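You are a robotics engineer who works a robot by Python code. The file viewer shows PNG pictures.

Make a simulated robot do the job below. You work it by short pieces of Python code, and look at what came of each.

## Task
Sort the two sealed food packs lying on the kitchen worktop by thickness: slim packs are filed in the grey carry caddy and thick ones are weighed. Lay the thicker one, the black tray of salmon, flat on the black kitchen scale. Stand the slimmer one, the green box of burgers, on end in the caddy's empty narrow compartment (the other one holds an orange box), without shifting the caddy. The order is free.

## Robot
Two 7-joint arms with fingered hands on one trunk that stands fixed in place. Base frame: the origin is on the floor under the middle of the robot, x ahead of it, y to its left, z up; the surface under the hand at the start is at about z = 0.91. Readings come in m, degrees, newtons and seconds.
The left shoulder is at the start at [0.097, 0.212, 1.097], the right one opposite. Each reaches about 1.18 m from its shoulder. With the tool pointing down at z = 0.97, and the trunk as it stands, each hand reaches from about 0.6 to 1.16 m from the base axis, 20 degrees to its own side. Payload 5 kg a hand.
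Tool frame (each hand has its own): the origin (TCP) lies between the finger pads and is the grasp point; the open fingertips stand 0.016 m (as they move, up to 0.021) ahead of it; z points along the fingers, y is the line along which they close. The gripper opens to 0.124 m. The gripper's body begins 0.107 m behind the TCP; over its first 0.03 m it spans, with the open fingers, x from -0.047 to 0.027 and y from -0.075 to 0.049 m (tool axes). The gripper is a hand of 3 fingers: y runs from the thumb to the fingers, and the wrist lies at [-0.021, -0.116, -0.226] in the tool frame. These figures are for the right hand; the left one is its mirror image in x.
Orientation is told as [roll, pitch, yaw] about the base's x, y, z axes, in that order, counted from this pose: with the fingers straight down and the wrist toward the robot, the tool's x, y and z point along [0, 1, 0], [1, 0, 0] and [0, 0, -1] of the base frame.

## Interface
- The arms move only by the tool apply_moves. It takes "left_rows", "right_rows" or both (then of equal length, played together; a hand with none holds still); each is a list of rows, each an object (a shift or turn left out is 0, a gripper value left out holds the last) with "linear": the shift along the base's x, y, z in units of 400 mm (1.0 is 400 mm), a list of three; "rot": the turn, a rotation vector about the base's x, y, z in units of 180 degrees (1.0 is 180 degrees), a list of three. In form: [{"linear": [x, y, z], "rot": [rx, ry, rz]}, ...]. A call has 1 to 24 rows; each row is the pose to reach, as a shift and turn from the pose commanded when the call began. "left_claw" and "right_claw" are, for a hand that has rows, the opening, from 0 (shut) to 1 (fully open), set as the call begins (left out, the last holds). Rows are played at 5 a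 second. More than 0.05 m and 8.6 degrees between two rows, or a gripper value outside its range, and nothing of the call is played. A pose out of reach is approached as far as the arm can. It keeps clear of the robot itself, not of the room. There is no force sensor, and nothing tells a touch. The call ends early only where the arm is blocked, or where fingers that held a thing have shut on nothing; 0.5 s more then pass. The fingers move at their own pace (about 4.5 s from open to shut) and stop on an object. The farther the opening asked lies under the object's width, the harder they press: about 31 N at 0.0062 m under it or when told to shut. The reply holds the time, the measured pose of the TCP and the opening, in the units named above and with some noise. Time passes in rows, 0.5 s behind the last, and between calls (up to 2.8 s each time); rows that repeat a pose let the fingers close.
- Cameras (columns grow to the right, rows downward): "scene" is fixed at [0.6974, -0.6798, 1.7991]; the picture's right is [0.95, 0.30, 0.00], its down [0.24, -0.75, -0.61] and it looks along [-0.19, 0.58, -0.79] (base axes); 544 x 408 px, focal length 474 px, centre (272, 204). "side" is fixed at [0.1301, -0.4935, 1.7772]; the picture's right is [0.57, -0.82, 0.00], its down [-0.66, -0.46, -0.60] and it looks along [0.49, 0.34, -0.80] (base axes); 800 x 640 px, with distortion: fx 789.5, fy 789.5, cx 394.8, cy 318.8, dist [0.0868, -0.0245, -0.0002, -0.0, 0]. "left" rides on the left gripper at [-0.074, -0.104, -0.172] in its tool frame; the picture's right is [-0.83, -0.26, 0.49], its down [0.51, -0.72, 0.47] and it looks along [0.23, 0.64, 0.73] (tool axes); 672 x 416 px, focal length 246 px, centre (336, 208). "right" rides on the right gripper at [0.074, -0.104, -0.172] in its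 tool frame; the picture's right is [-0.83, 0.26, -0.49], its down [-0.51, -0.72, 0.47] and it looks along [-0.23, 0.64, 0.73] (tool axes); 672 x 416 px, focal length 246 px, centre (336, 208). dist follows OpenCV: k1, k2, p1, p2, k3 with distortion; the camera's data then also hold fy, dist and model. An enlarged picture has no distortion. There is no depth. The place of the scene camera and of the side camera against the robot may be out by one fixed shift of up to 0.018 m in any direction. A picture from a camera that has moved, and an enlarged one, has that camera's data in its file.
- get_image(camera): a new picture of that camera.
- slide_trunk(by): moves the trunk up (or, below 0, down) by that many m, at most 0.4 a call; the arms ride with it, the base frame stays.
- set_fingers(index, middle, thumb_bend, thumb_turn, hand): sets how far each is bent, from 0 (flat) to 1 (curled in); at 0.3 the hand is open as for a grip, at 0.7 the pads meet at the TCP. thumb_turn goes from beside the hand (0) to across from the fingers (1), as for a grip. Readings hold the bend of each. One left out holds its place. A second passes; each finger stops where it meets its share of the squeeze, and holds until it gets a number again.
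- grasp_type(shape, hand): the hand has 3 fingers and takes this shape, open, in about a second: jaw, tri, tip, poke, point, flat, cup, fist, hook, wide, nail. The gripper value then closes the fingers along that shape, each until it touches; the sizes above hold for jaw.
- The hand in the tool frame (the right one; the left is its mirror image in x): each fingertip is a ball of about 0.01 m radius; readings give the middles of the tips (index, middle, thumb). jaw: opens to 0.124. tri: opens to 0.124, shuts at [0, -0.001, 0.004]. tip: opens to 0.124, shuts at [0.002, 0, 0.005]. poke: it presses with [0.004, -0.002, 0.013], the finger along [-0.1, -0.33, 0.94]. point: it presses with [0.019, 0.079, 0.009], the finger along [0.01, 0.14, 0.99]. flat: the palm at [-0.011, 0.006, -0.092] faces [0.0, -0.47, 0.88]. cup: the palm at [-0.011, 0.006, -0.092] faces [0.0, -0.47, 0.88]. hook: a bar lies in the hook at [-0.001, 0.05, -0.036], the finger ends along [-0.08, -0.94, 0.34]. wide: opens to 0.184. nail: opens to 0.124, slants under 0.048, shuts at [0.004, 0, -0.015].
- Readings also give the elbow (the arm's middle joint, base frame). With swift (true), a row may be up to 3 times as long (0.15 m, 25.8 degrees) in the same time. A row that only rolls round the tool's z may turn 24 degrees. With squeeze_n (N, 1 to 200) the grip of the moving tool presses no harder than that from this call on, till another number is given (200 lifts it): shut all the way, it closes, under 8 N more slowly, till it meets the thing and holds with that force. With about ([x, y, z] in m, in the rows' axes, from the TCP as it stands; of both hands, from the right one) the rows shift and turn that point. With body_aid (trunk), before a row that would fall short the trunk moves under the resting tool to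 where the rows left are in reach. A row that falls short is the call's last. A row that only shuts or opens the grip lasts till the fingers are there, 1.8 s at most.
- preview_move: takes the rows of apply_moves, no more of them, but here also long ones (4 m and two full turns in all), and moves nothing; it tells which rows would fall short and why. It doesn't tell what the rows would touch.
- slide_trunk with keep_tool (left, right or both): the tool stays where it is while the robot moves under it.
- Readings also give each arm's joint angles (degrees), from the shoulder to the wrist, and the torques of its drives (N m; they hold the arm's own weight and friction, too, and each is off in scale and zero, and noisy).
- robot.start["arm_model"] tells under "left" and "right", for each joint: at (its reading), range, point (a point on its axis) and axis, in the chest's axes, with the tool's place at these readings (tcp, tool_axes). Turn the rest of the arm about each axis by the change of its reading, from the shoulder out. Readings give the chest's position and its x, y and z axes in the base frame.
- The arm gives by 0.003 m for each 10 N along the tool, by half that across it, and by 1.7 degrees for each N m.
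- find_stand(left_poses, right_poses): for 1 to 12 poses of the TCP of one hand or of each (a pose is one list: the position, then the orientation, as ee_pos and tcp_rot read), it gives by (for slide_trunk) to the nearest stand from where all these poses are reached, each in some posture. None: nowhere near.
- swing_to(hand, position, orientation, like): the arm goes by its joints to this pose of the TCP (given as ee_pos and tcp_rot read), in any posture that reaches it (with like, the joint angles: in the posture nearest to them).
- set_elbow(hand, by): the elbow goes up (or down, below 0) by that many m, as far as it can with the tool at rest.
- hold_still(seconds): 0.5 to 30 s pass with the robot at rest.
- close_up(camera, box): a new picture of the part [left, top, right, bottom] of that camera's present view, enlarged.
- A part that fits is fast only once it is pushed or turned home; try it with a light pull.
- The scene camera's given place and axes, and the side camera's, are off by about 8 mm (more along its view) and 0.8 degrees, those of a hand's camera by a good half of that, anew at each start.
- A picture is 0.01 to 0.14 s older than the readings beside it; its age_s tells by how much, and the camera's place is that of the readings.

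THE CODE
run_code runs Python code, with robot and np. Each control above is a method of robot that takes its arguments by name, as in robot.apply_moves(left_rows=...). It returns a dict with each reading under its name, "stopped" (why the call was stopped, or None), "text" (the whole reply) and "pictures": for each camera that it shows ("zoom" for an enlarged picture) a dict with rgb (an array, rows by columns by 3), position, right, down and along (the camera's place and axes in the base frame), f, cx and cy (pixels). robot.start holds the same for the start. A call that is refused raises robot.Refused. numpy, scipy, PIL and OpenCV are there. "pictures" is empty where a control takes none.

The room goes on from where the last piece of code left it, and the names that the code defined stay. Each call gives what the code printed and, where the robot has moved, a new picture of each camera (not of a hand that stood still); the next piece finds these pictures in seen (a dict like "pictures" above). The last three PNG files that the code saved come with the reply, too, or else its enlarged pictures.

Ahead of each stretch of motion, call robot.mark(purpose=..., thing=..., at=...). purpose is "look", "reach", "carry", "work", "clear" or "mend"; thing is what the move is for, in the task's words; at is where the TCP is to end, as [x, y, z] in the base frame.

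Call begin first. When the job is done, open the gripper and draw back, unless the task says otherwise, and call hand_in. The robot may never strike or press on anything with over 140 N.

Request:
begin()

```text
The code runs in /workdir/runs/start0.
time_s: 0.0
left_ee_pos: [0.5971, 0.0789, 1.1607]
left_tcp_rot: [0.0, 0.1, 0.1]
left_opening: 0.1236
left_shape: jaw
left_bend: [0.3, 0.3, 0.3, 0.97]
left_fingertips: [[-0.0093, 0.0708, 0.0037], [0.0154, 0.0718, 0.0053], [0.0006, -0.0721, 0.0027]]
left_joint angles: [132.5, 38.0, -54.9, 124.4, 78.1, -115.2, 76.5]
left_joint torques: [32.56, 0.0, 15.98, -7.84, -0.96, 0.2, 0.13]
left_elbow: [0.4864, 0.4843, 1.1657]
right_ee_pos: [0.6148, -0.5611, 1.1852]
right_tcp_rot: [0.0, 0.0, 0.0]
right_opening: 0.1239
right_shape: jaw
right_bend: [0.3, 0.3, 0.3, 0.97]
right_fingertips: [[0.0083, 0.0708, 0.0047], [-0.0161, 0.0718, 0.0054], [-0.0006, -0.071, 0.0024]]
right_joint angles: [42.8, 101.4, 22.7, 102.8, 98.0, -80.4, 17.2]
right_joint torques: [13.19, 35.14, 14.64, -5.71, -0.07, 1.3, 0.28]
right_elbow: [0.1176, -0.6765, 1.2077]
trunk travel left (down, up): [-0.286, 0.277]
chest position: [0.0799, 0.0, 1.1096]
chest axes: [[0.8128, 0.0003, -0.5825], [-0.0004, 1.0, 0.0], [0.5825, 0.0002, 0.8128]]
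at 0 s; pictures: scene, right, left, side
```

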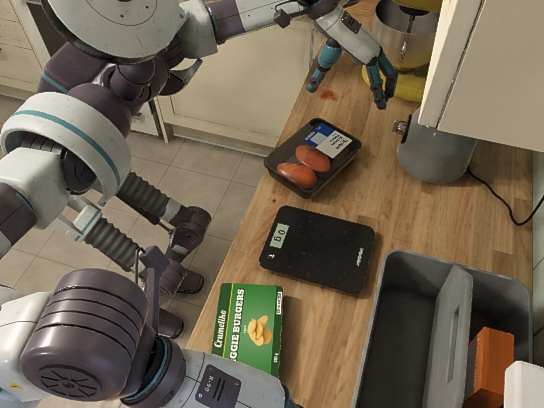

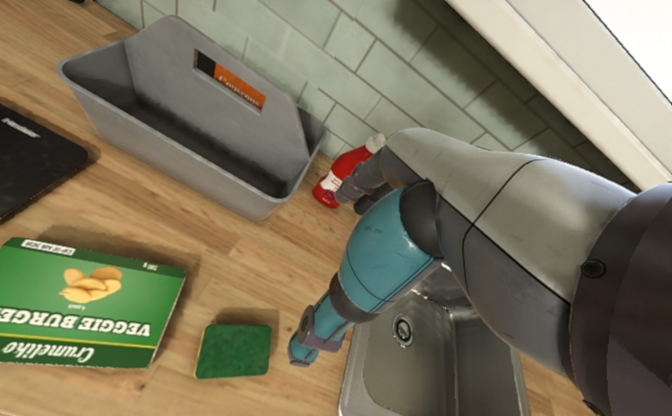

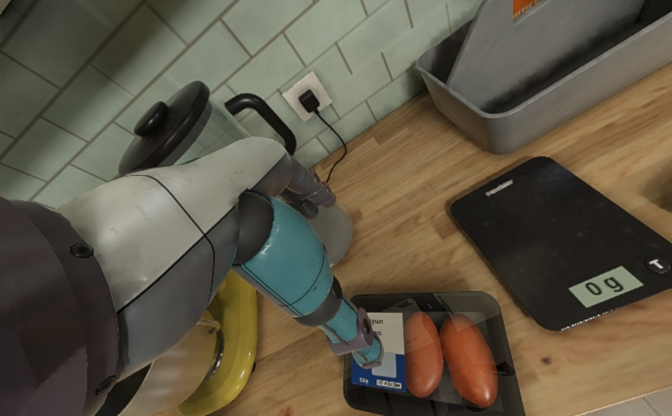

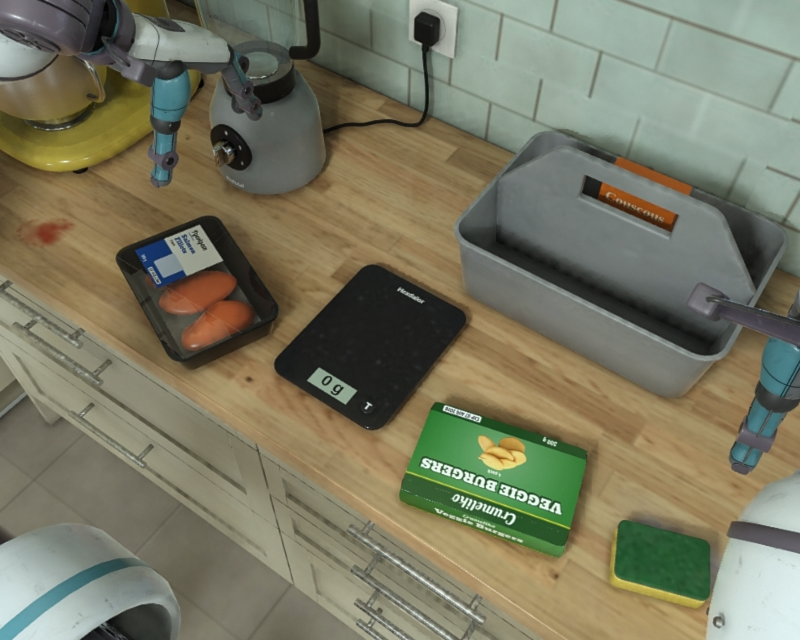

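```python
import numpy as np, cv2, json
from PIL import Image
S=robot.start
print(S.keys())
for k,v in S['pictures'].items():
    print(k,{kk:(vv if kk!='rgb' else vv.shape) for kk,vv in v.items()})
print(json.dumps(S['arm_model'],default=str))
print(S['text'])
def save(p,name,scale=1):
    im=Image.fromarray(np.asarray(p['rgb']).astype(np.uint8))
    if scale!=1: im=im.resize((int(im.width*scale),int(im.height*scale)),Image.LANCZOS)
    im.save(name)
save(S['pictures']['scene'],'scene0.png',2.5)
save(S['pictures']['side'],'side0.png',2)
```

```text
dict_keys(['stopped', 'text', 'time_s', 'left_ee_pos', 'left_tcp_rot', 'left_opening', 'left_shape', 'left_bend', 'left_fingertips', 'left_joint angles', 'left_joint torques', 'left_elbow', 'right_ee_pos', 'right_tcp_rot', 'right_opening', 'right_shape', 'right_bend', 'right_fingertips', 'right_joint angles', 'right_joint torques', 'right_elbow', 'trunk travel left (down, up)', 'chest position', 'chest axes', 'pictures', 'arm_model'])
scene {'position': array([ 0.6974, -0.6798,  1.7991]), 'right': array([0.9527, 0.304 , 0.    ]), 'down': array([ 0.2401, -0.7524, -0.6134]), 'along': array([-0.1865,  0.5844, -0.7898]), 'f': 473.8, 'cx': 272.0, 'cy': 204.0, 'age_s': 0.062, 'rgb': (408, 544, 3)}
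right {'position': array([ 0.5106, -0.487 ,  1.3574]), 'right': array([ 0.2625, -0.8293,  0.4932]), 'down': array([-0.7211, -0.5082, -0.4708]), 'along': array([ 0.6411, -0.2321, -0.7315]), 'f': 246.0, 'cx': 336.0, 'cy': 208.0, 'age_s': 0.024, 'rgb': (416, 672, 3)}
left {'position': array([0.493 , 0.0067, 1.3331]), 'right': array([-0.2616, -0.8298, -0.4929]), 'down': array([-0.7213,  0.5074, -0.4713]), 'along': array([ 0.6412,  0.2322, -0.7313]), 'f': 246.0, 'cx': 336.0, 'cy': 208.0, 'age_s': 0.033, 'rgb': (416, 672, 3)}
side {'position': array([ 0.1301, -0.4935,  1.7772]), 'right': array([ 0.5718, -0.8204,  0.    ]), 'down': array([-0.6585, -0.459 , -0.5965]), 'along': array([ 0.4893,  0.3411, -0.8026]), 'f': 789.5, 'cx': 394.8, 'cy': 318.8, 'fy': 789.5, 'dist': array([ 0.0868, -0.0245, -0.0002, -0.    ,  0.    ]), 'model': 'radial', 'age_s': 0.048, 'rgb': (640, 800, 3)}
{"left": {"at": [132.51, 38.04, -54.9, 124.43, 78.06, -115.17, 76.47], "range": [[-66.0, 170.0], [-23.0, 147.0], [-147.0, 147.0], [2.0, 144.0], [-164.0, 164.0], [-115.0, 115.0], [-172.0, 172.0]], "point": [[0.02, 0.1279, 0.0], [0.02, 0.2117, 0.0], [0.1033, 0.3002, 0.0764], [0.2971, 0.4834, 0.282], [0.2656, 0.3642, 0.3599], [0.1629, 0.1, 0.4589], [0.2154, 0.1, 0.4425]], "axis": [[0.0, -1.0, 0.0], [-0.6757, 0.0, 0.7371], [-0.5805, -0.6163, -0.5322], [0.8141, -0.4528, -0.3637], [0.3421, 0.8799, -0.3297], [-0.2907, -0.2346, -0.9276], [-0.9542, -0.0002, 0.2991]], "slides": [false, false, false, false, false, false, false], "tcp": [0.3883, 0.0787, 0.343], "tool_axes": [[-0.0004, 1.0, -0.0006], [0.8131, 0.0007, 0.5821], [0.5821, -0.0002, -0.8131]]}, "right": {"at": [42.75, 101.41, 22.65, 102.84, 98.04, -80.38, 17.23], "range": [[-66.0, 170.0], [-23.0, 147.0], [-147.0, 147.0], [2.0, 144.0], [-164.0, 164.0], [-115.0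, 115.0], [-172.0, 172.0]], "point": [[0.02, -0.128, 0.0], [0.02, -0.2117, 0.0], [0.0007, -0.3524, 0.0208], [-0.0291, -0.678, 0.1019], [0.0318, -0.6704, 0.2342], [0.1641, -0.5827, 0.4891], [0.2166, -0.5827, 0.4726]], "axis": [[0.0, -1.0, 0.0], [-0.7343, 0.0, -0.6789], [-0.1343, -0.9802, 0.1452], [-0.8969, 0.1825, 0.4028], [0.4406, 0.2921, 0.8488], [0.0885, -0.9551, 0.2827], [0.9544, 0.0001, -0.2985]], "slides": [false, false, false, false, false, false, false], "tcp": [0.3896, -0.5613, 0.3732], "tool_axes": [[-0.0001, 1.0, 0.0], [0.8128, 0.0001, 0.5826], [0.5826, 0.0, -0.8128]]}}
time_s: 0.0
left_ee_pos: [0.5971, 0.0789, 1.1607]
left_tcp_rot: [0.0, 0.1, 0.1]
left_opening: 0.1236
left_shape: jaw
left_bend: [0.3, 0.3, 0.3, 0.97]
left_fingertips: [[-0.0093, 0.0708, 0.0037], [0.0154, 0.0718, 0.0053], [0.0006, -0.0721, 0.0027]]
left_joint angles: [132.5, 38.0, -54.9, 124.4, 78.1, -115.2, 76.5]
left_joint torques: [32.56, 0.0, 15.98, -7.84, -0.96, 0.2, 0.13]
left_elbow: [0.4864, 0.4843, 1.1657]
right_ee_pos: [0.6148, -0.5611, 1.1852]
right_tcp_rot: [0.0, 0.0, 0.0]
right_opening: 0.1239
right_shape: jaw
right_bend: [0.3, 0.3, 0.3, 0.97]
right_fingertips: [[0.0083, 0.0708, 0.0047], [-0.0161, 0.0718, 0.0054], [-0.0006, -0.071, 0.0024]]
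right_joint angles: [42.8, 101.4, 22.7, 102.8, 98.0, -80.4, 17.2]
right_joint torques: [13.19, 35.14, 14.64, -5.71, -0.07, 1.3, 0.28]
right_elbow: [0.1176, -0.6765, 1.2077]
trunk travel left (down, up): [-0.286, 0.277]
chest position: [0.0799, 0.0, 1.1096]
chest axes: [[0.8128, 0.0003, -0.5825], [-0.0004, 1.0, 0.0], [0.5825, 0.0002, 0.8128]]
at 0 s; pictures: scene0.png, side0.png
```

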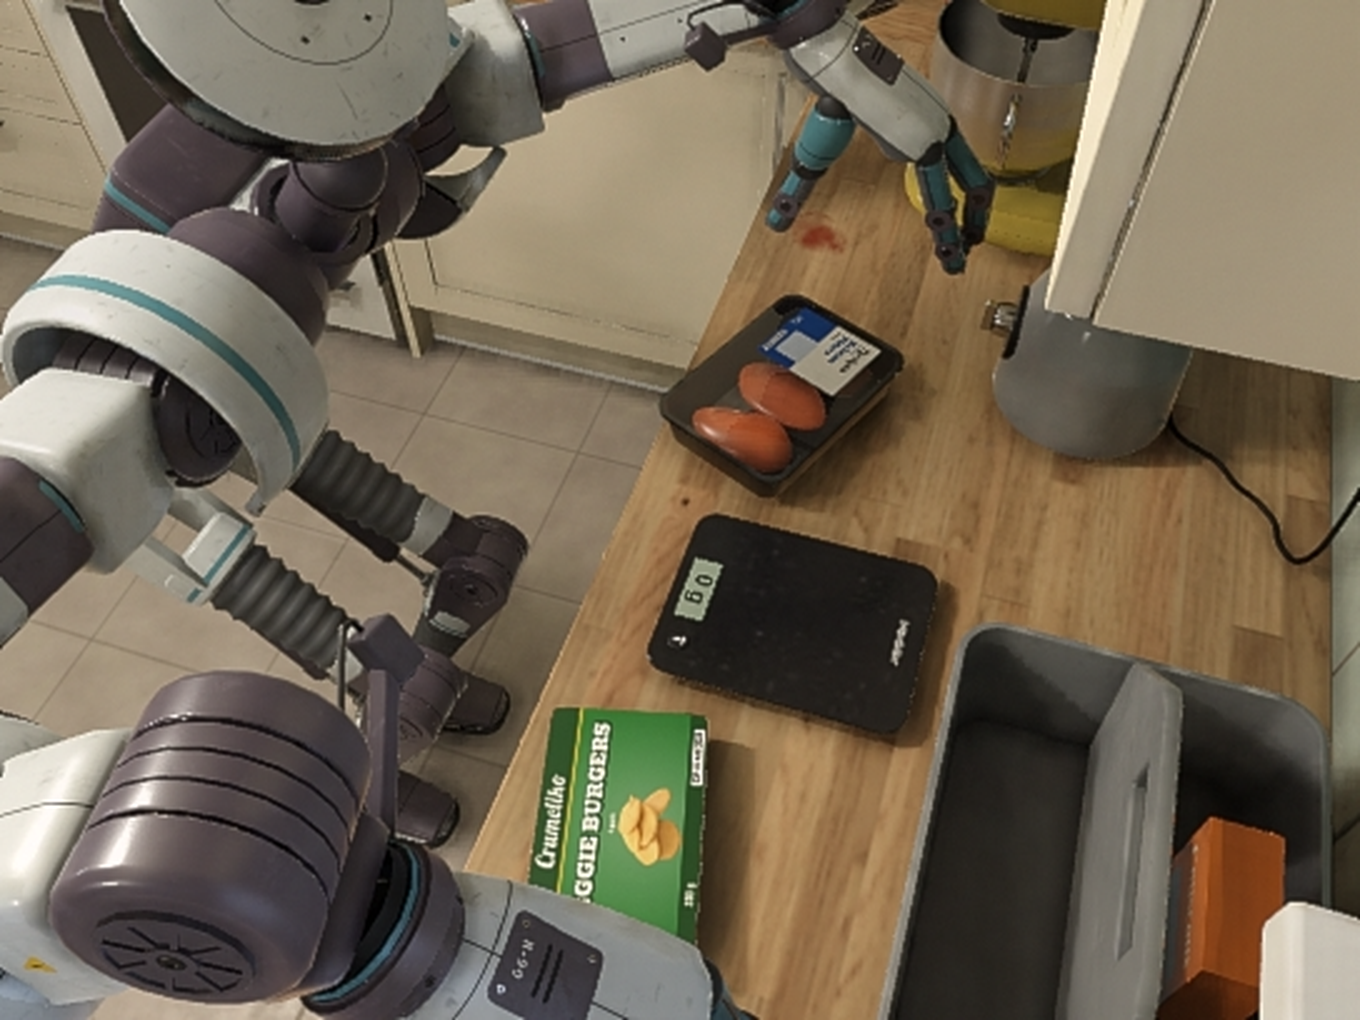

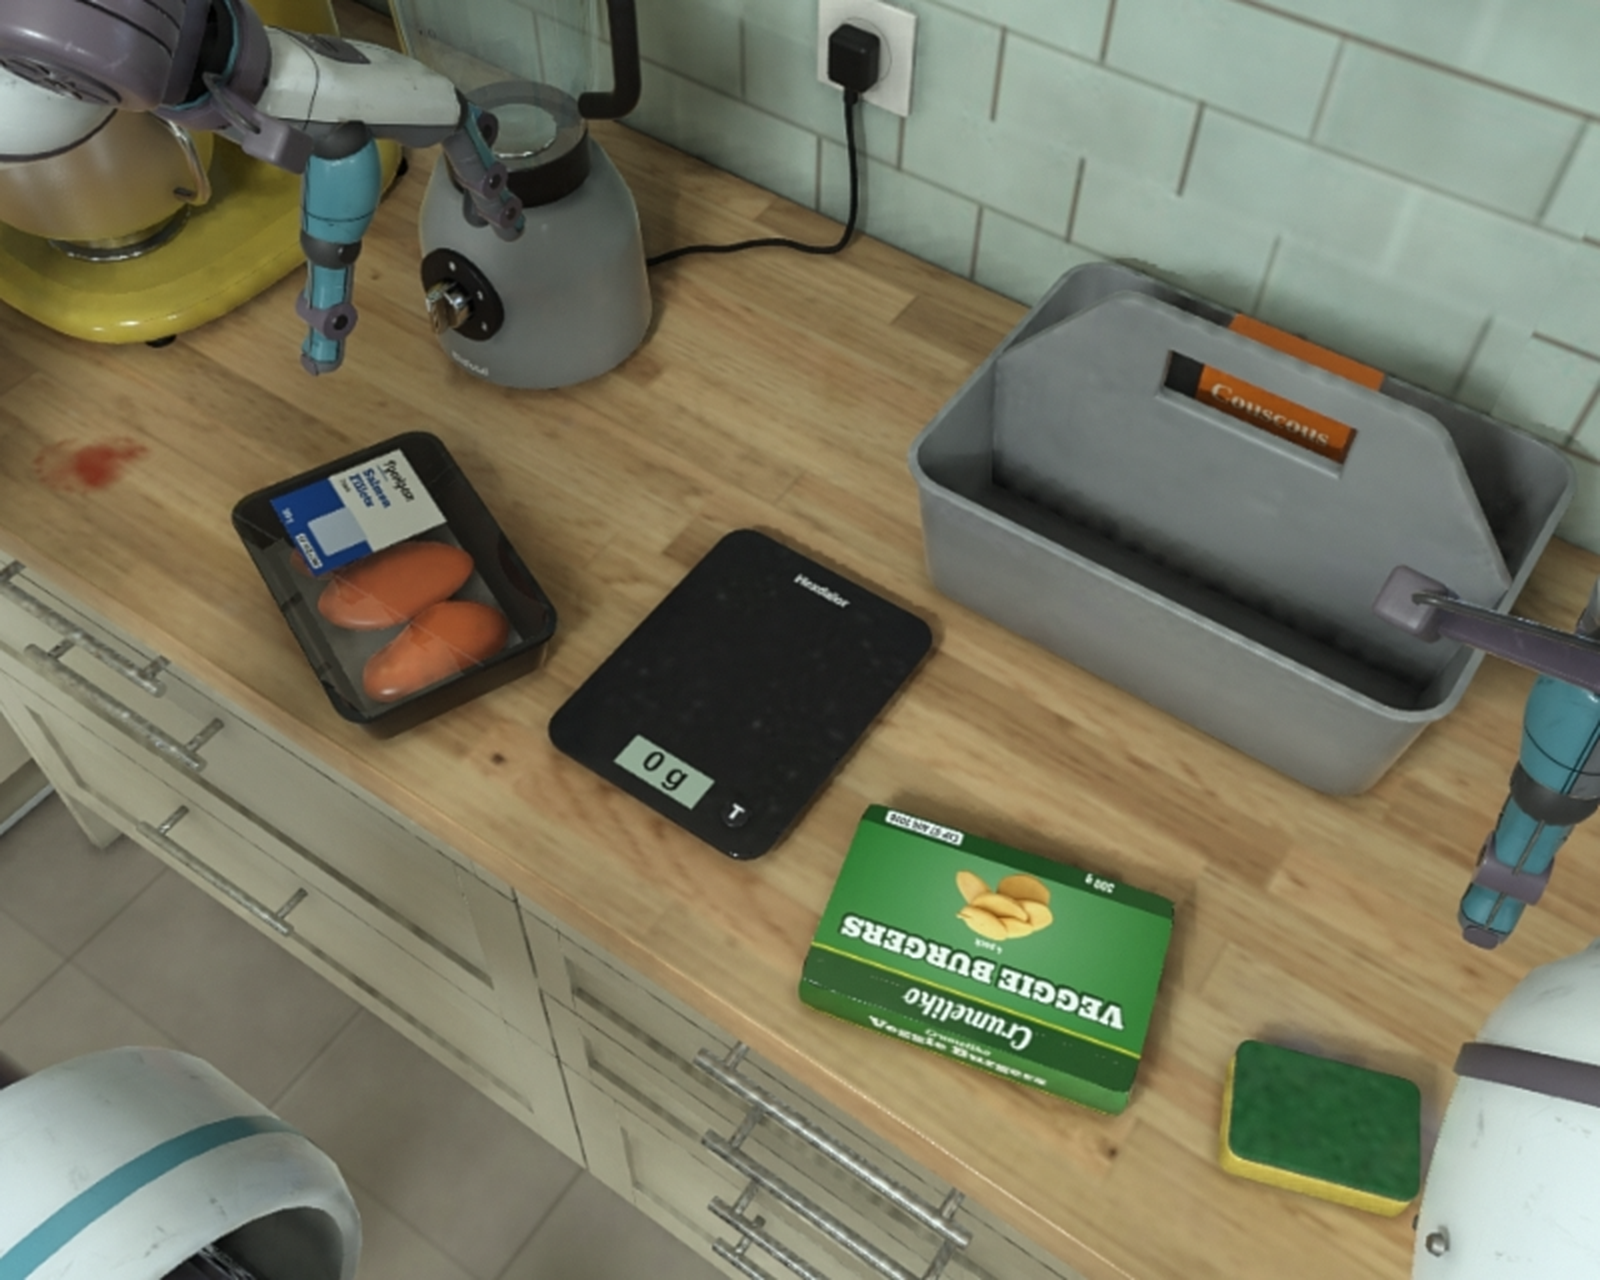

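```python
Z={}
def zoom(cam,box,name=None):
    r=robot.close_up(camera=cam,box=box)
    p=r['pictures']['zoom']
    if name: Z[name]=p; save(p,name+'.png')
    print(name,p['rgb'].shape,{k:v for k,v in p.items() if k!='rgb'})
    return p
zoom('side',[385,385,605,565],'box_side')
zoom('scene',[195,270,305,380],'box_scene')
zoom('right',[0,215,220,395],'box_right')
```

```text
box_side (640, 800, 3) {'position': array([ 0.1301, -0.4935,  1.7772]), 'right': array([ 0.5718, -0.8204,  0.    ]), 'down': array([-0.6585, -0.459 , -0.5965]), 'along': array([ 0.4893,  0.3411, -0.8026]), 'f': 2830.5, 'cx': 43.0, 'cy': -235.9, 'age_s': 0.048}
box_scene (408, 544, 3) {'position': array([ 0.6974, -0.6798,  1.7991]), 'right': array([0.9527, 0.304 , 0.    ]), 'down': array([ 0.2401, -0.7524, -0.6134]), 'along': array([-0.1865,  0.5844, -0.7898]), 'f': 1757.4, 'cx': 353.6, 'cy': -244.8, 'age_s': 0.062}
box_right (416, 672, 3) {'position': array([ 0.5106, -0.487 ,  1.3574]), 'right': array([ 0.2625, -0.8293,  0.4932]), 'down': array([-0.7211, -0.5082, -0.4708]), 'along': array([ 0.6411, -0.2321, -0.7315]), 'f': 568.6, 'cx': 776.5, 'cy': -16.2, 'age_s': 0.024}
at 0 s; pictures: box_side.png, box_scene.png, box_right.png
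```

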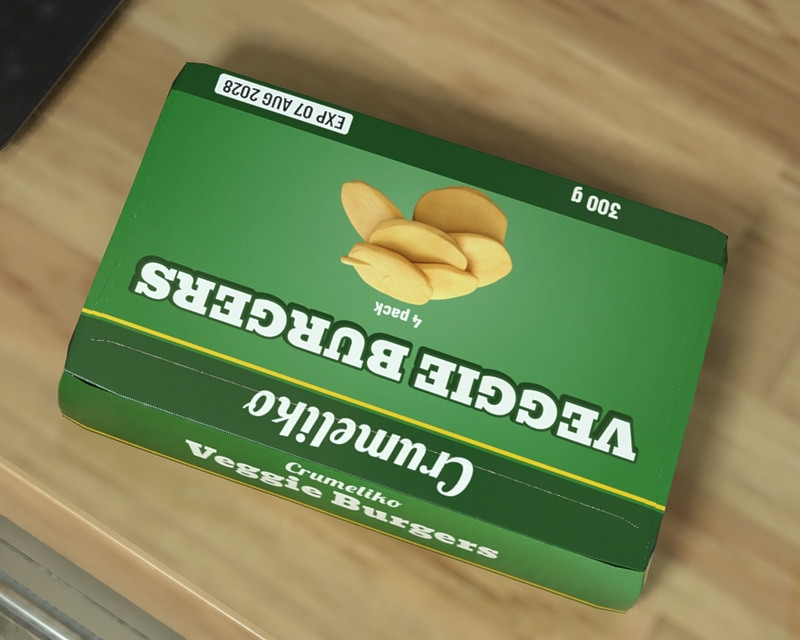

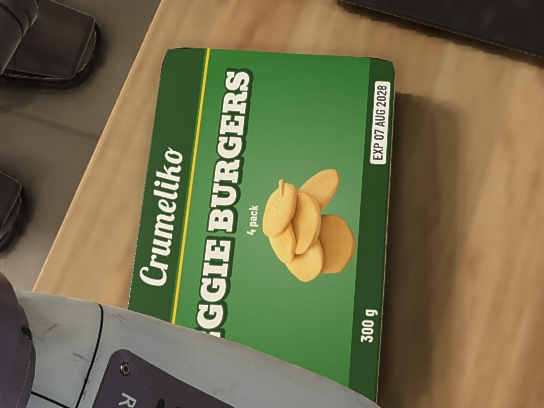

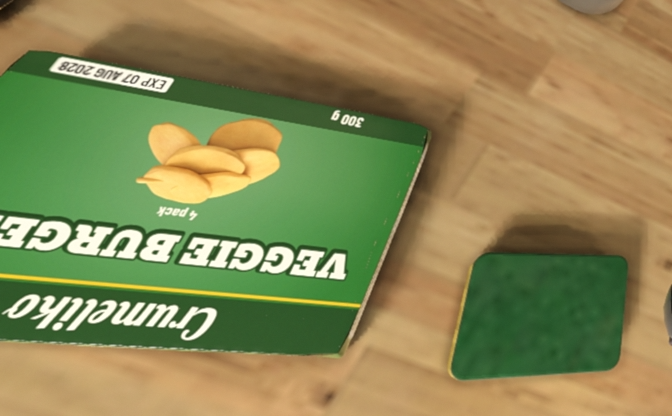

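```python
zoom('side',[95,200,305,380],'tray_side')
zoom('scene',[250,105,375,210],'tray_scene')
zoom('left',[330,270,560,416],'tray_left')
```

```text
tray_side (640, 800, 3) {'position': array([ 0.1301, -0.4935,  1.7772]), 'right': array([ 0.5718, -0.8204,  0.    ]), 'down': array([-0.6585, -0.459 , -0.5965]), 'along': array([ 0.4893,  0.3411, -0.8026]), 'f': 2814.1, 'cx': 1087.4, 'cy': 422.0, 'age_s': 0.048}
tray_scene (408, 544, 3) {'position': array([ 0.6974, -0.6798,  1.7991]), 'right': array([0.9527, 0.304 , 0.    ]), 'down': array([ 0.2401, -0.7524, -0.6134]), 'along': array([-0.1865,  0.5844, -0.7898]), 'f': 1841.1, 'cx': 114.6, 'cy': 384.7, 'age_s': 0.062}
tray_left (416, 672, 3) {'position': array([0.493 , 0.0067, 1.3331]), 'right': array([-0.2616, -0.8298, -0.4929]), 'down': array([-0.7213,  0.5074, -0.4713]), 'along': array([ 0.6412,  0.2322, -0.7313]), 'f': 701.0, 'cx': 25.4, 'cy': -176.7, 'age_s': 0.033}
at 0 s; pictures: tray_side.png, tray_scene.png, tray_left.png
```

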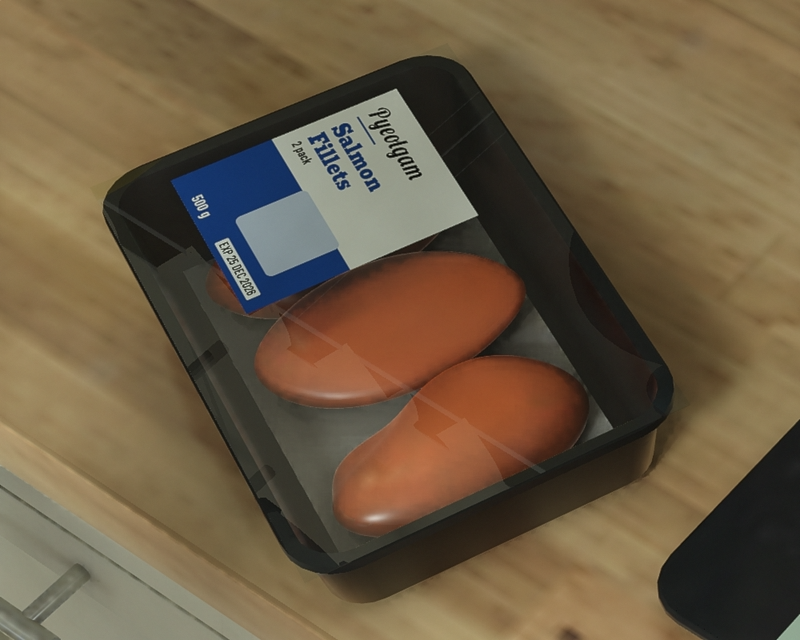

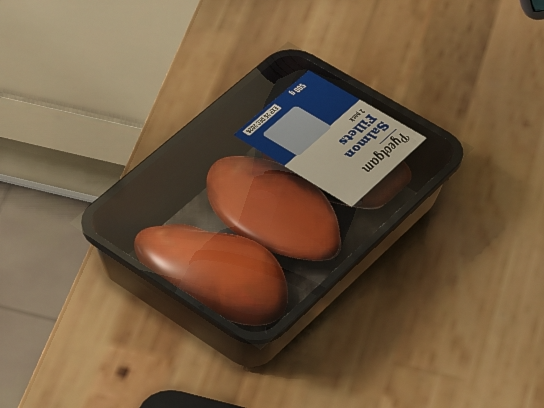

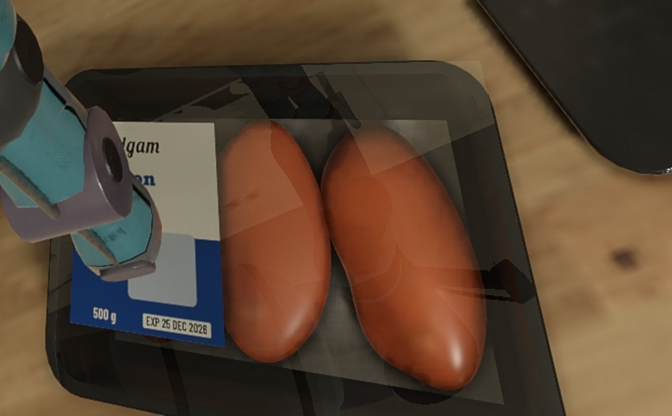

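```python
zoom('side',[255,250,485,440],'scale_side')
zoom('scene',[245,195,390,305],'scale_scene')
zoom('left',[420,145,672,345],'scale_left')
```

```text
scale_side (640, 800, 3) {'position': array([ 0.1301, -0.4935,  1.7772]), 'right': array([ 0.5718, -0.8204,  0.    ]), 'down': array([-0.6585, -0.459 , -0.5965]), 'along': array([ 0.4893,  0.3411, -0.8026]), 'f': 2663.1, 'cx': 483.2, 'cy': 231.8, 'age_s': 0.048}
scale_scene (408, 544, 3) {'position': array([ 0.6974, -0.6798,  1.7991]), 'right': array([0.9527, 0.304 , 0.    ]), 'down': array([ 0.2401, -0.7524, -0.6134]), 'along': array([-0.1865,  0.5844, -0.7898]), 'f': 1757.4, 'cx': 103.2, 'cy': 33.4, 'age_s': 0.062}
scale_left (416, 672, 3) {'position': array([0.493 , 0.0067, 1.3331]), 'right': array([-0.2616, -0.8298, -0.4929]), 'down': array([-0.7213,  0.5074, -0.4713]), 'along': array([ 0.6412,  0.2322, -0.7313]), 'f': 511.8, 'cx': -26.9, 'cy': 131.0, 'age_s': 0.033}
at 0 s; pictures: scale_side.png, scale_scene.png, scale_left.png
```

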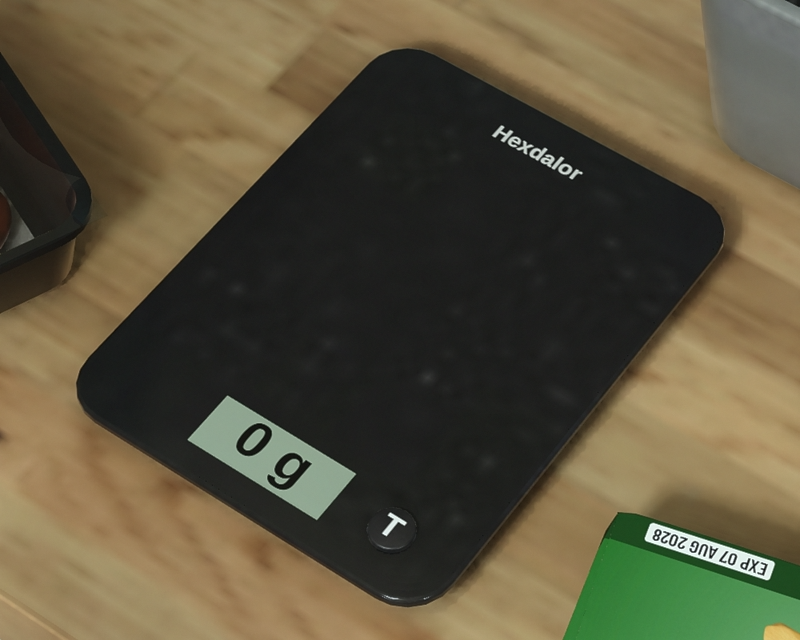

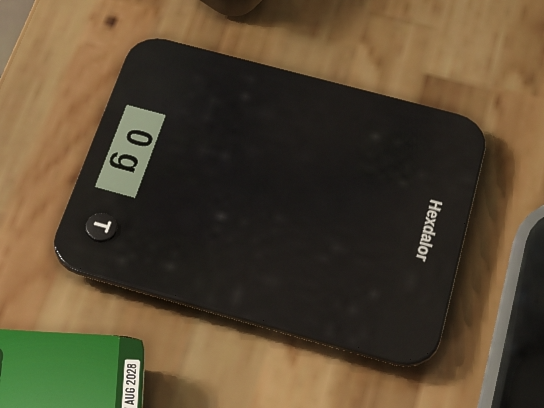

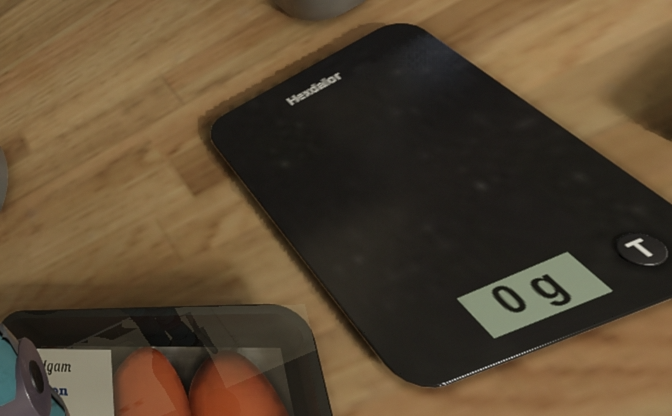

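```python
zoom('side',[440,115,800,410],'cad_side')
zoom('scene',[330,240,544,408],'cad_scene')
zoom('right',[40,5,360,230],'cad_right')
```

```text
cad_side (640, 800, 3) {'position': array([ 0.1301, -0.4935,  1.7772]), 'right': array([ 0.5718, -0.8204,  0.    ]), 'down': array([-0.6585, -0.459 , -0.5965]), 'along': array([ 0.4893,  0.3411, -0.8026]), 'f': 1720.7, 'cx': -73.2, 'cy': 441.3, 'age_s': 0.048}
cad_scene (408, 544, 3) {'position': array([ 0.6974, -0.6798,  1.7991]), 'right': array([0.9527, 0.304 , 0.    ]), 'down': array([ 0.2401, -0.7524, -0.6134]), 'along': array([-0.1865,  0.5844, -0.7898]), 'f': 1150.7, 'cx': -116.6, 'cy': -87.4, 'age_s': 0.062}
cad_right (416, 672, 3) {'position': array([ 0.5106, -0.487 ,  1.3574]), 'right': array([ 0.2625, -0.8293,  0.4932]), 'down': array([-0.7211, -0.5082, -0.4708]), 'along': array([ 0.6411, -0.2321, -0.7315]), 'f': 454.9, 'cx': 587.4, 'cy': 375.3, 'age_s': 0.024}
at 0 s; pictures: cad_side.png, cad_scene.png, cad_right.png
```

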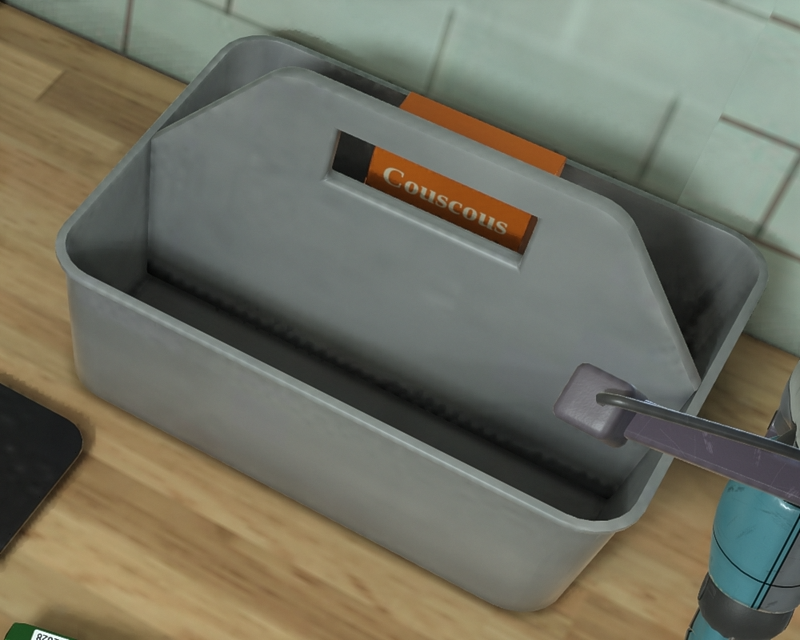

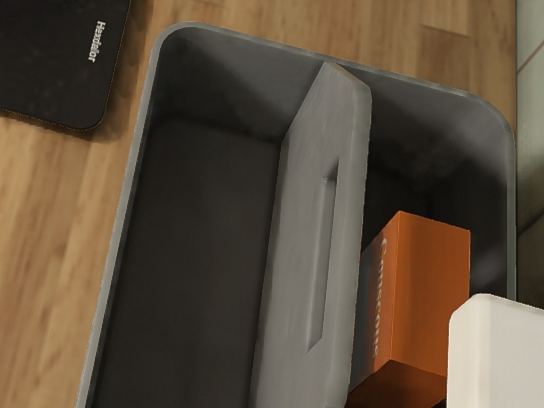

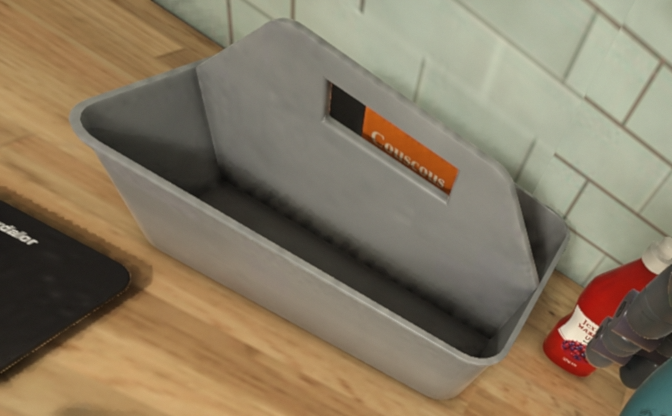

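```python
from scipy.optimize import least_squares
from scipy.spatial.transform import Rotation as Rot
Z['side']=S['pictures']['side'];Z['scene']=S['pictures']['scene'];Z['left']=S['pictures']['left'];Z['right']=S['pictures']['right']
def camname(n): return n.split('_')[-1]
def camR(p):
    R=np.array([p['right'],p['down'],p['along']],float)
    u,s,vt=np.linalg.svd(R); return u@vt
COR={c:np.zeros(6) for c in ['side','scene','left','right']}
def campose(p,c,cor=None):
    d=(cor or COR)[c]
    R=camR(p)
    return Rot.from_rotvec(d[3:]).as_matrix()@R, np.array(p['position'])+R.T@d[:3]
def proj(p,c,X,cor=None):
    R,t=campose(p,c,cor)
    q=(np.atleast_2d(X)-t)@R.T
    x=q[:,0]/q[:,2];y=q[:,1]/q[:,2]
    if 'dist' in p:
        r2=x*x+y*y;k=1+p['dist'][0]*r2+p['dist'][1]*r2*r2;x=x*k;y=y*k
    return np.stack([p['f']*x+p['cx'],p['f']*y+p['cy']],1)
def ray(p,c,uv,cor=None):
    R,t=campose(p,c,cor)
    x=(uv[0]-p['cx'])/p['f'];y=(uv[1]-p['cy'])/p['f']
    if 'dist' in p:
        x0,y0=x,y
        for i in range(10):
            r2=x*x+y*y;k=1+p['dist'][0]*r2+p['dist'][1]*r2*r2;x=x0/k;y=y0/k
    d=R.T@np.array([x,y,1]);return t,d/np.linalg.norm(d)
def onz(n,uv,z):
    t,d=ray(Z[n],camname(n),uv);return t+d*(z-t[2])/d[2]
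def tri(obs):
    A=np.zeros((3,3));b=np.zeros(3)
    for n,uv in obs.items():
        t,d=ray(Z[n],camname(n),uv);M=np.eye(3)-np.outer(d,d);A+=M;b+=M@t
    return np.linalg.solve(A,b)
F={
'exp1':{'box_side':(353,115),'box_scene':(386,165),'box_right':(175,79)},
'exp2':{'box_side':(347,135),'box_scene':(370,164),'box_right':(167,93)},
'exp3':{'box_side':(220,73),'box_scene':(390,82),'box_right':(60,57)},
'exp4':{'box_side':(214,94),'box_scene':(375,81),'box_right':(49,70)},
'yl':{'box_side':(82,311),'box_scene':(208,49)},
'yr':{'box_side':(665,509),'box_right':(361,306)},
'300':{'box_side':(596,203),'box_scene':(367,325),'box_right':(347,119)},
'btip':{'box_side':(342,260),'box_scene':(281,180),'box_right':(137,181)},
'd1':{'scale_side':(227,396),'scale_scene':(166,114),'scale_left':(457,298)},
'd2':{'scale_side':(356,474),'scale_scene':(135,198),'scale_left':(568,252)},
'd3':{'scale_side':(318,519),'scale_scene':(95,187),'scale_left':(612,291)},
'd4':{'scale_side':(188,440),'scale_scene':(127,105),'scale_left':(495,338)},
'T':{'scale_side':(394,525),'scale_scene':(101,227),'scale_left':(640,248)},
'hex':{'scale_side':(537,154),'scale_scene':(429,231),'scale_left':(314,89)},
'l1':{'tray_side':(172,180),'tray_scene':(308,69),'tray_left':(70,322)},
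'l2':{'tray_side':(397,89),'tray_scene':(427,139)},
'l3':{'tray_side':(478,216),'tray_scene':(353,207),'tray_left':(214,123)},
'l4':{'tray_side':(247,314),'tray_scene':(234,135),'tray_left':(224,347)},
'knot':{'side':(248.5,379),'scale_scene':(111,20),'tray_left':(625,258)},
'knot2':{'side':(555,576),'box_right':(328,397)},
'h1':{'cad_side':(338,129),'cad_right':(327,80)},
'h2':{'cad_side':(538,217),'cad_right':(459,169)},
'or1':{'cad_side':(411,93),'cad_scene':(470,231)},
}
for k,o in F.items():
    X=tri(o);print(k,X.round(4),[np.round(proj(Z[n],camname(n),X)[0]-uv,1).tolist() for n,uv in o.items()])
cams=['side','scene','left','right']
def BA(F,known=None):
    keys=list(F)
    x0=np.concatenate([np.zeros(24)]+[tri(F[k]) for k in keys])
    def res(x):
        cor={c:x[6*i:6*i+6] for i,c in enumerate(cams)}
        r=[]
        for c in cams:
            s=(0.010,np.radians(0.6)) if c in('side','scene') else (0.003,np.radians(0.35))
            r+=list(cor[c][:3]/s[0])+list(cor[c][3:]/s[1])
        for j,k in enumerate(keys):
            X=x[24+3*j:27+3*j]
            for n,uv in F[k].items():
                r+=list((proj(Z[n],camname(n),X,cor)[0]-uv)/1.5)
        for X,n,uv,s in (known or []):
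            r+=list((proj(Z[n],camname(n),X,cor)[0]-uv)/s)
        return np.array(r)
    o=least_squares(res,x0)
    for i,c in enumerate(cams): COR[c]=o.x[6*i:6*i+6].copy(); print(c,COR[c][:3].round(4),np.degrees(COR[c][3:]).round(2))
    P={}
    for j,k in enumerate(keys):
        X=o.x[24+3*j:27+3*j];P[k]=X
        print(k,X.round(4),[np.round(proj(Z[n],camname(n),X)[0]-uv,1).tolist() for n,uv in F[k].items()])
    return P
P=BA(F)
```

```text
exp1 [ 0.5902 -0.3     0.9237] [[-7.3, -10.7], [-7.3, 14.8], [-7.7, -4.6]]
exp2 [ 0.582  -0.3026  0.9243] [[-7.0, -10.7], [-7.4, 15.4], [-8.8, -4.9]]
exp3 [ 0.5781 -0.2529  0.9234] [[-8.4, -11.0], [-7.0, 14.8], [-8.2, -5.2]]
exp4 [ 0.5701 -0.2553  0.9238] [[-9.0, -12.8], [-7.1, 15.3], [-8.6, -4.3]]
yl [ 0.4758 -0.2635  0.9271] [[-11.6, -17.7], [-7.1, 10.4]]
yr [ 0.5237 -0.4586  0.922 ] [[2.2, 1.6], [-1.4, -0.6]]
300 [ 0.6065 -0.386   0.9276] [[-5.2, -11.5], [-7.9, 14.7], [-7.1, -3.2]]
btip [ 0.5398 -0.3262  0.9261] [[-7.2, -11.1], [-8.4, 14.9], [-8.8, -5.1]]
d1 [ 0.5383 -0.0987  0.9371] [[17.3, -29.3], [-20.8, 8.6], [-12.7, 7.9]]
d2 [ 0.5385 -0.1582  0.9349] [[15.4, -28.2], [-19.4, 7.3], [-12.2, 8.2]]
d3 [ 0.5149 -0.1581  0.935 ] [[15.1, -28.6], [-18.1, 7.5], [-11.4, 9.3]]
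d4 [ 0.5145 -0.099   0.937 ] [[17.9, -29.2], [-20.0, 8.3], [-12.9, 8.7]]
T [ 0.5273 -0.1829  0.9364] [[13.7, -27.1], [-17.0, 7.0], [-10.4, 9.0]]
hex [ 0.7026 -0.1279  0.9318] [[13.6, -21.7], [-24.3, 8.4], [-12.3, 2.9]]
l1 [0.5317 0.2053 0.9657] [[25.2, -20.0], [-23.6, 18.8], [-31.9, 9.0]]
l2 [0.6264 0.2036 0.9368] [[-11.3, -21.3], [-6.8, 13.4]]
l3 [0.5862 0.0974 0.9662] [[23.7, -23.6], [-26.5, 14.4], [-25.5, 4.9]]
l4 [0.5014 0.1334 0.9675] [[27.5, -24.6], [-24.1, 15.2], [-29.6, 11.1]]
knot [ 0.4819 -0.0302  0.922 ] [[7.0, -8.9], [-20.2, 9.5], [-18.5, 15.6]]
knot2 [ 0.4816 -0.4688  0.8853] [[0.9, 0.6], [-2.1, -0.7]]
h1 [ 0.8777 -0.2659  1.0837] [[3.1, -2.7], [-2.4, 1.4]]
h2 [ 0.8675 -0.3919  1.0929] [[5.0, -1.5], [-3.1, 0.4]]
or1 [ 0.9834 -0.2672  1.04  ] [[-5.4, -9.6], [-5.1, 8.8]]
side [0.0051 0.0037 0.0112] [-0.2  -0.44  0.27]
scene [-0.0012  0.0095  0.0171] [0.57 0.69 0.19]
left [-0.0037  0.0006 -0.0018] [-0.03 -0.06 -0.36]
right [0.0025 0.0014 0.0009] [ 0.01 -0.2   0.19]
exp1 [ 0.5871 -0.3169  0.9406] [[0.1, 0.3], [0.0, -0.3], [0.2, -0.3]]
exp2 [ 0.5793 -0.3193  0.9407] [[0.3, 0.3], [0.2, 0.3], [-0.6, -0.5]]
exp3 [ 0.5751 -0.2719  0.9406] [[0.2, 0.3], [0.3, -0.2], [-0.2, -0.2]]
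exp4 [ 0.5675 -0.2742  0.9405] [[-0.3, -0.9], [0.0, 0.6], [-0.0, 1.1]]
yl [ 0.4767 -0.2828  0.9393] [[0.1, 0.2], [0.2, -0.3]]
yr [ 0.5236 -0.4658  0.9414] [[-0.1, -0.1], [0.3, 0.2]]
300 [ 0.6035 -0.399   0.9427] [[-0.3, -0.4], [-0.2, 0.1], [0.4, 0.5]]
btip [ 0.5388 -0.3416  0.9413] [[-0.3, -0.0], [-0.6, -0.1], [0.4, -0.4]]
d1 [ 0.539  -0.1068  0.9238] [[0.3, -0.7], [-0.5, 0.6], [-0.1, 0.8]]
d2 [ 0.5391 -0.1672  0.9237] [[0.4, 0.1], [-0.2, -0.3], [-0.2, 0.2]]
d3 [ 0.5155 -0.1672  0.9236] [[-0.3, 0.4], [0.5, -0.2], [0.1, -0.4]]
d4 [ 0.515  -0.1072  0.9238] [[0.2, -0.0], [-0.4, -0.1], [-0.2, 0.1]]
T [ 0.5282 -0.1922  0.9258] [[-0.4, 0.9], [1.8, -0.5], [0.5, -0.5]]
hex [ 0.7034 -0.1365  0.9228] [[-0.1, -0.1], [0.1, 0.1], [0.1, 0.0]]
l1 [0.5314 0.1982 0.955 ] [[-0.3, -0.4], [0.0, 0.5], [0.3, -0.0]]
l2 [0.6178 0.163  0.9523] [[0.0, 0.1], [0.1, -0.1]]
l3 [0.5869 0.0921 0.9522] [[0.3, 0.0], [-1.0, 0.2], [-0.8, -0.1]]
l4 [0.5014 0.1288 0.9529] [[0.1, 0.2], [-0.5, -0.3], [-0.3, -0.3]]
knot [ 0.4824 -0.0372  0.907 ] [[0.8, -0.3], [0.3, 0.0], [0.0, 0.4]]
knot2 [ 0.4835 -0.4757  0.9049] [[0.2, 0.1], [-0.1, -0.1]]
h1 [ 0.8708 -0.2764  1.0913] [[-0.2, 0.2], [0.4, -0.3]]
h2 [ 0.8696 -0.3974  1.0933] [[0.2, -0.1], [-0.4, 0.1]]
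or1 [ 0.9608 -0.2876  1.059 ] [[-0.2, -0.3], [-0.2, 0.4]]
at 0 s; pictures: none, as the robot has not moved
```

```python
np.set_printoptions(precision=4,suppress=True,linewidth=160)
print('box top')
for uv in [(187,62),(728,236),(648,572),(64,371)]: print(onz('box_side',uv,0.941))
for uv in [(165,48),(394,60)]: print(onz('box_scene',uv,0.941))
for uv in [(27,51),(431,130),(341,354)]: print(onz('box_right',uv,0.941))
print('box bottom');
for z in (0.905,0.908,0.911):
  print([onz('box_side',uv,z) for uv in [(62,416),(340,526),(627,612)]])
print('top mid edge',onz('box_side',(345,471),0.941))
print('table edge')
for n,uv in [('box_side',(0,462)),('box_side',(268,640)),('box_scene',(162,0)),('box_scene',(33,290)),('tray_scene',(200,0)),('tray_scene',(18,408)),('tray_side',(0,415))]: print(onz(n,uv,0.907))
print('tray rim')
for uv in [(103,207),(140,166),(405,58),(455,62),(672,380),(660,425),(340,573),(290,555)]: print(onz('tray_side',uv,0.953))
for uv in [(275,52),(305,52),(458,140),(459,165),(275,338),(235,337),(88,240),(86,208)]: print(onz('tray_scene',uv,0.953))
print('tray bottom')
for uv in [(375,602),(645,475)]: print(onz('tray_side',uv,0.907))
for uv in [(108,275),(240,367),(268,364),(432,208)]: print(onz('tray_scene',uv,0.907))
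print('scale')
for uv in [(375,60),(430,52),(710,205),(720,255),(440,595),(385,602),(90,415),(82,370)]: print(onz('scale_side',uv,0.9235))
print('sponge')
for uv in [(475,254),(628,257),(620,368),(450,378)]: print(onz('box_right',uv,0.937))
zoom('side',[80,0,300,200],'lh_side')
zoom('scene',[270,0,420,120],'lh_scene')
zoom('side',[660,270,800,490],'rh_side')
```

```text
box top
[ 0.5722 -0.2604  0.941 ]
[ 0.6185 -0.4398  0.941 ]
[ 0.5032 -0.4708  0.941 ]
[ 0.4558 -0.2902  0.941 ]
[ 0.4551 -0.2904  0.941 ]
[ 0.5732 -0.2594  0.941 ]
[ 0.5717 -0.2604  0.941 ]
[ 0.6182 -0.4409  0.941 ]
[ 0.5026 -0.4707  0.941 ]
box bottom
[array([ 0.4565, -0.2896,  0.905 ]), array([ 0.4765, -0.3827,  0.905 ]), array([ 0.504 , -0.4703,  0.905 ])]
[array([ 0.4554, -0.2903,  0.908 ]), array([ 0.4753, -0.3831,  0.908 ]), array([ 0.5027, -0.4704,  0.908 ])]
[array([ 0.4542, -0.291 ,  0.911 ]), array([ 0.4741, -0.3835,  0.911 ]), array([ 0.5014, -0.4705,  0.911 ])]
top mid edge [ 0.4782 -0.3796  0.941 ]
table edge
[ 0.4314 -0.2827  0.907 ]
[ 0.4317 -0.3838  0.907 ]
[ 0.4324 -0.2471  0.907 ]
[ 0.433  -0.4227  0.907 ]
[0.4312 0.2947 0.907 ]
[ 0.4321 -0.0828  0.907 ]
[0.4325 0.2052 0.907 ]
tray rim
[0.5075 0.2111 0.953 ]
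[0.5303 0.215  0.953 ]
[0.6317 0.1716 0.953 ]
[0.6416 0.1539 0.953 ]
[ 0.5682 -0.0194  0.953 ]
[ 0.55  -0.029  0.953]
[0.4371 0.02   0.953 ]
[0.4326 0.0394 0.953 ]
[0.5063 0.2098 0.953 ]
[0.525  0.2158 0.953 ]
[0.6365 0.1672 0.953 ]
[0.6416 0.1461 0.953 ]
[ 0.5694 -0.0215  0.953 ]
[ 0.5473 -0.0279  0.953 ]
[0.4428 0.0168 0.953 ]
[0.4333 0.041  0.953 ]
tray bottom
[0.4523 0.03   0.907 ]
[ 0.5522 -0.0132  0.907 ]
[0.45   0.0316 0.907 ]
[ 0.5483 -0.013   0.907 ]
[ 0.5636 -0.0056  0.907 ]
[0.63   0.1491 0.907 ]
scale
[ 0.7053 -0.054   0.9235]
[ 0.7221 -0.0701  0.9235]
[ 0.7212 -0.2078  0.9235]
[ 0.7024 -0.2241  0.9235]
[ 0.5157 -0.2218  0.9235]
[ 0.502  -0.2074  0.9235]
[ 0.5025 -0.0701  0.9235]
[ 0.5164 -0.0545  0.9235]
sponge
[ 0.5663 -0.5036  0.937 ]
[ 0.5989 -0.5925  0.937 ]
[ 0.5403 -0.6152  0.937 ]
[ 0.5083 -0.5259  0.937 ]
lh_side (640, 800, 3) {'position': array([ 0.1301, -0.4935,  1.7772]), 'right': array([ 0.5718, -0.8204,  0.    ]), 'down': array([-0.6585, -0.459 , -0.5965]), 'along': array([ 0.4893,  0.3411, -0.8026]), 'f': 2562.5, 'cx': 1055.1, 'cy': 1019.8, 'age_s': 0.048}
lh_scene (408, 544, 3) {'position': array([ 0.6974, -0.6798,  1.7991]), 'right': array([0.9527, 0.304 , 0.    ]), 'down': array([ 0.2401, -0.7524, -0.6134]), 'along': array([-0.1865,  0.5844, -0.7898]), 'f': 1610.9, 'cx': 23.8, 'cy': 693.6, 'age_s': 0.062}
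rh_side (640, 800, 3) {'position': array([ 0.1301, -0.4935,  1.7772]), 'right': array([ 0.5718, -0.8204,  0.    ]), 'down': array([-0.6585, -0.459 , -0.5965]), 'along': array([ 0.4893,  0.3411, -0.8026]), 'f': 2324.5, 'cx': -379.6, 'cy': 142.1, 'age_s': 0.048}
at 0 s; pictures: lh_side.png, lh_scene.png, rh_side.png
```

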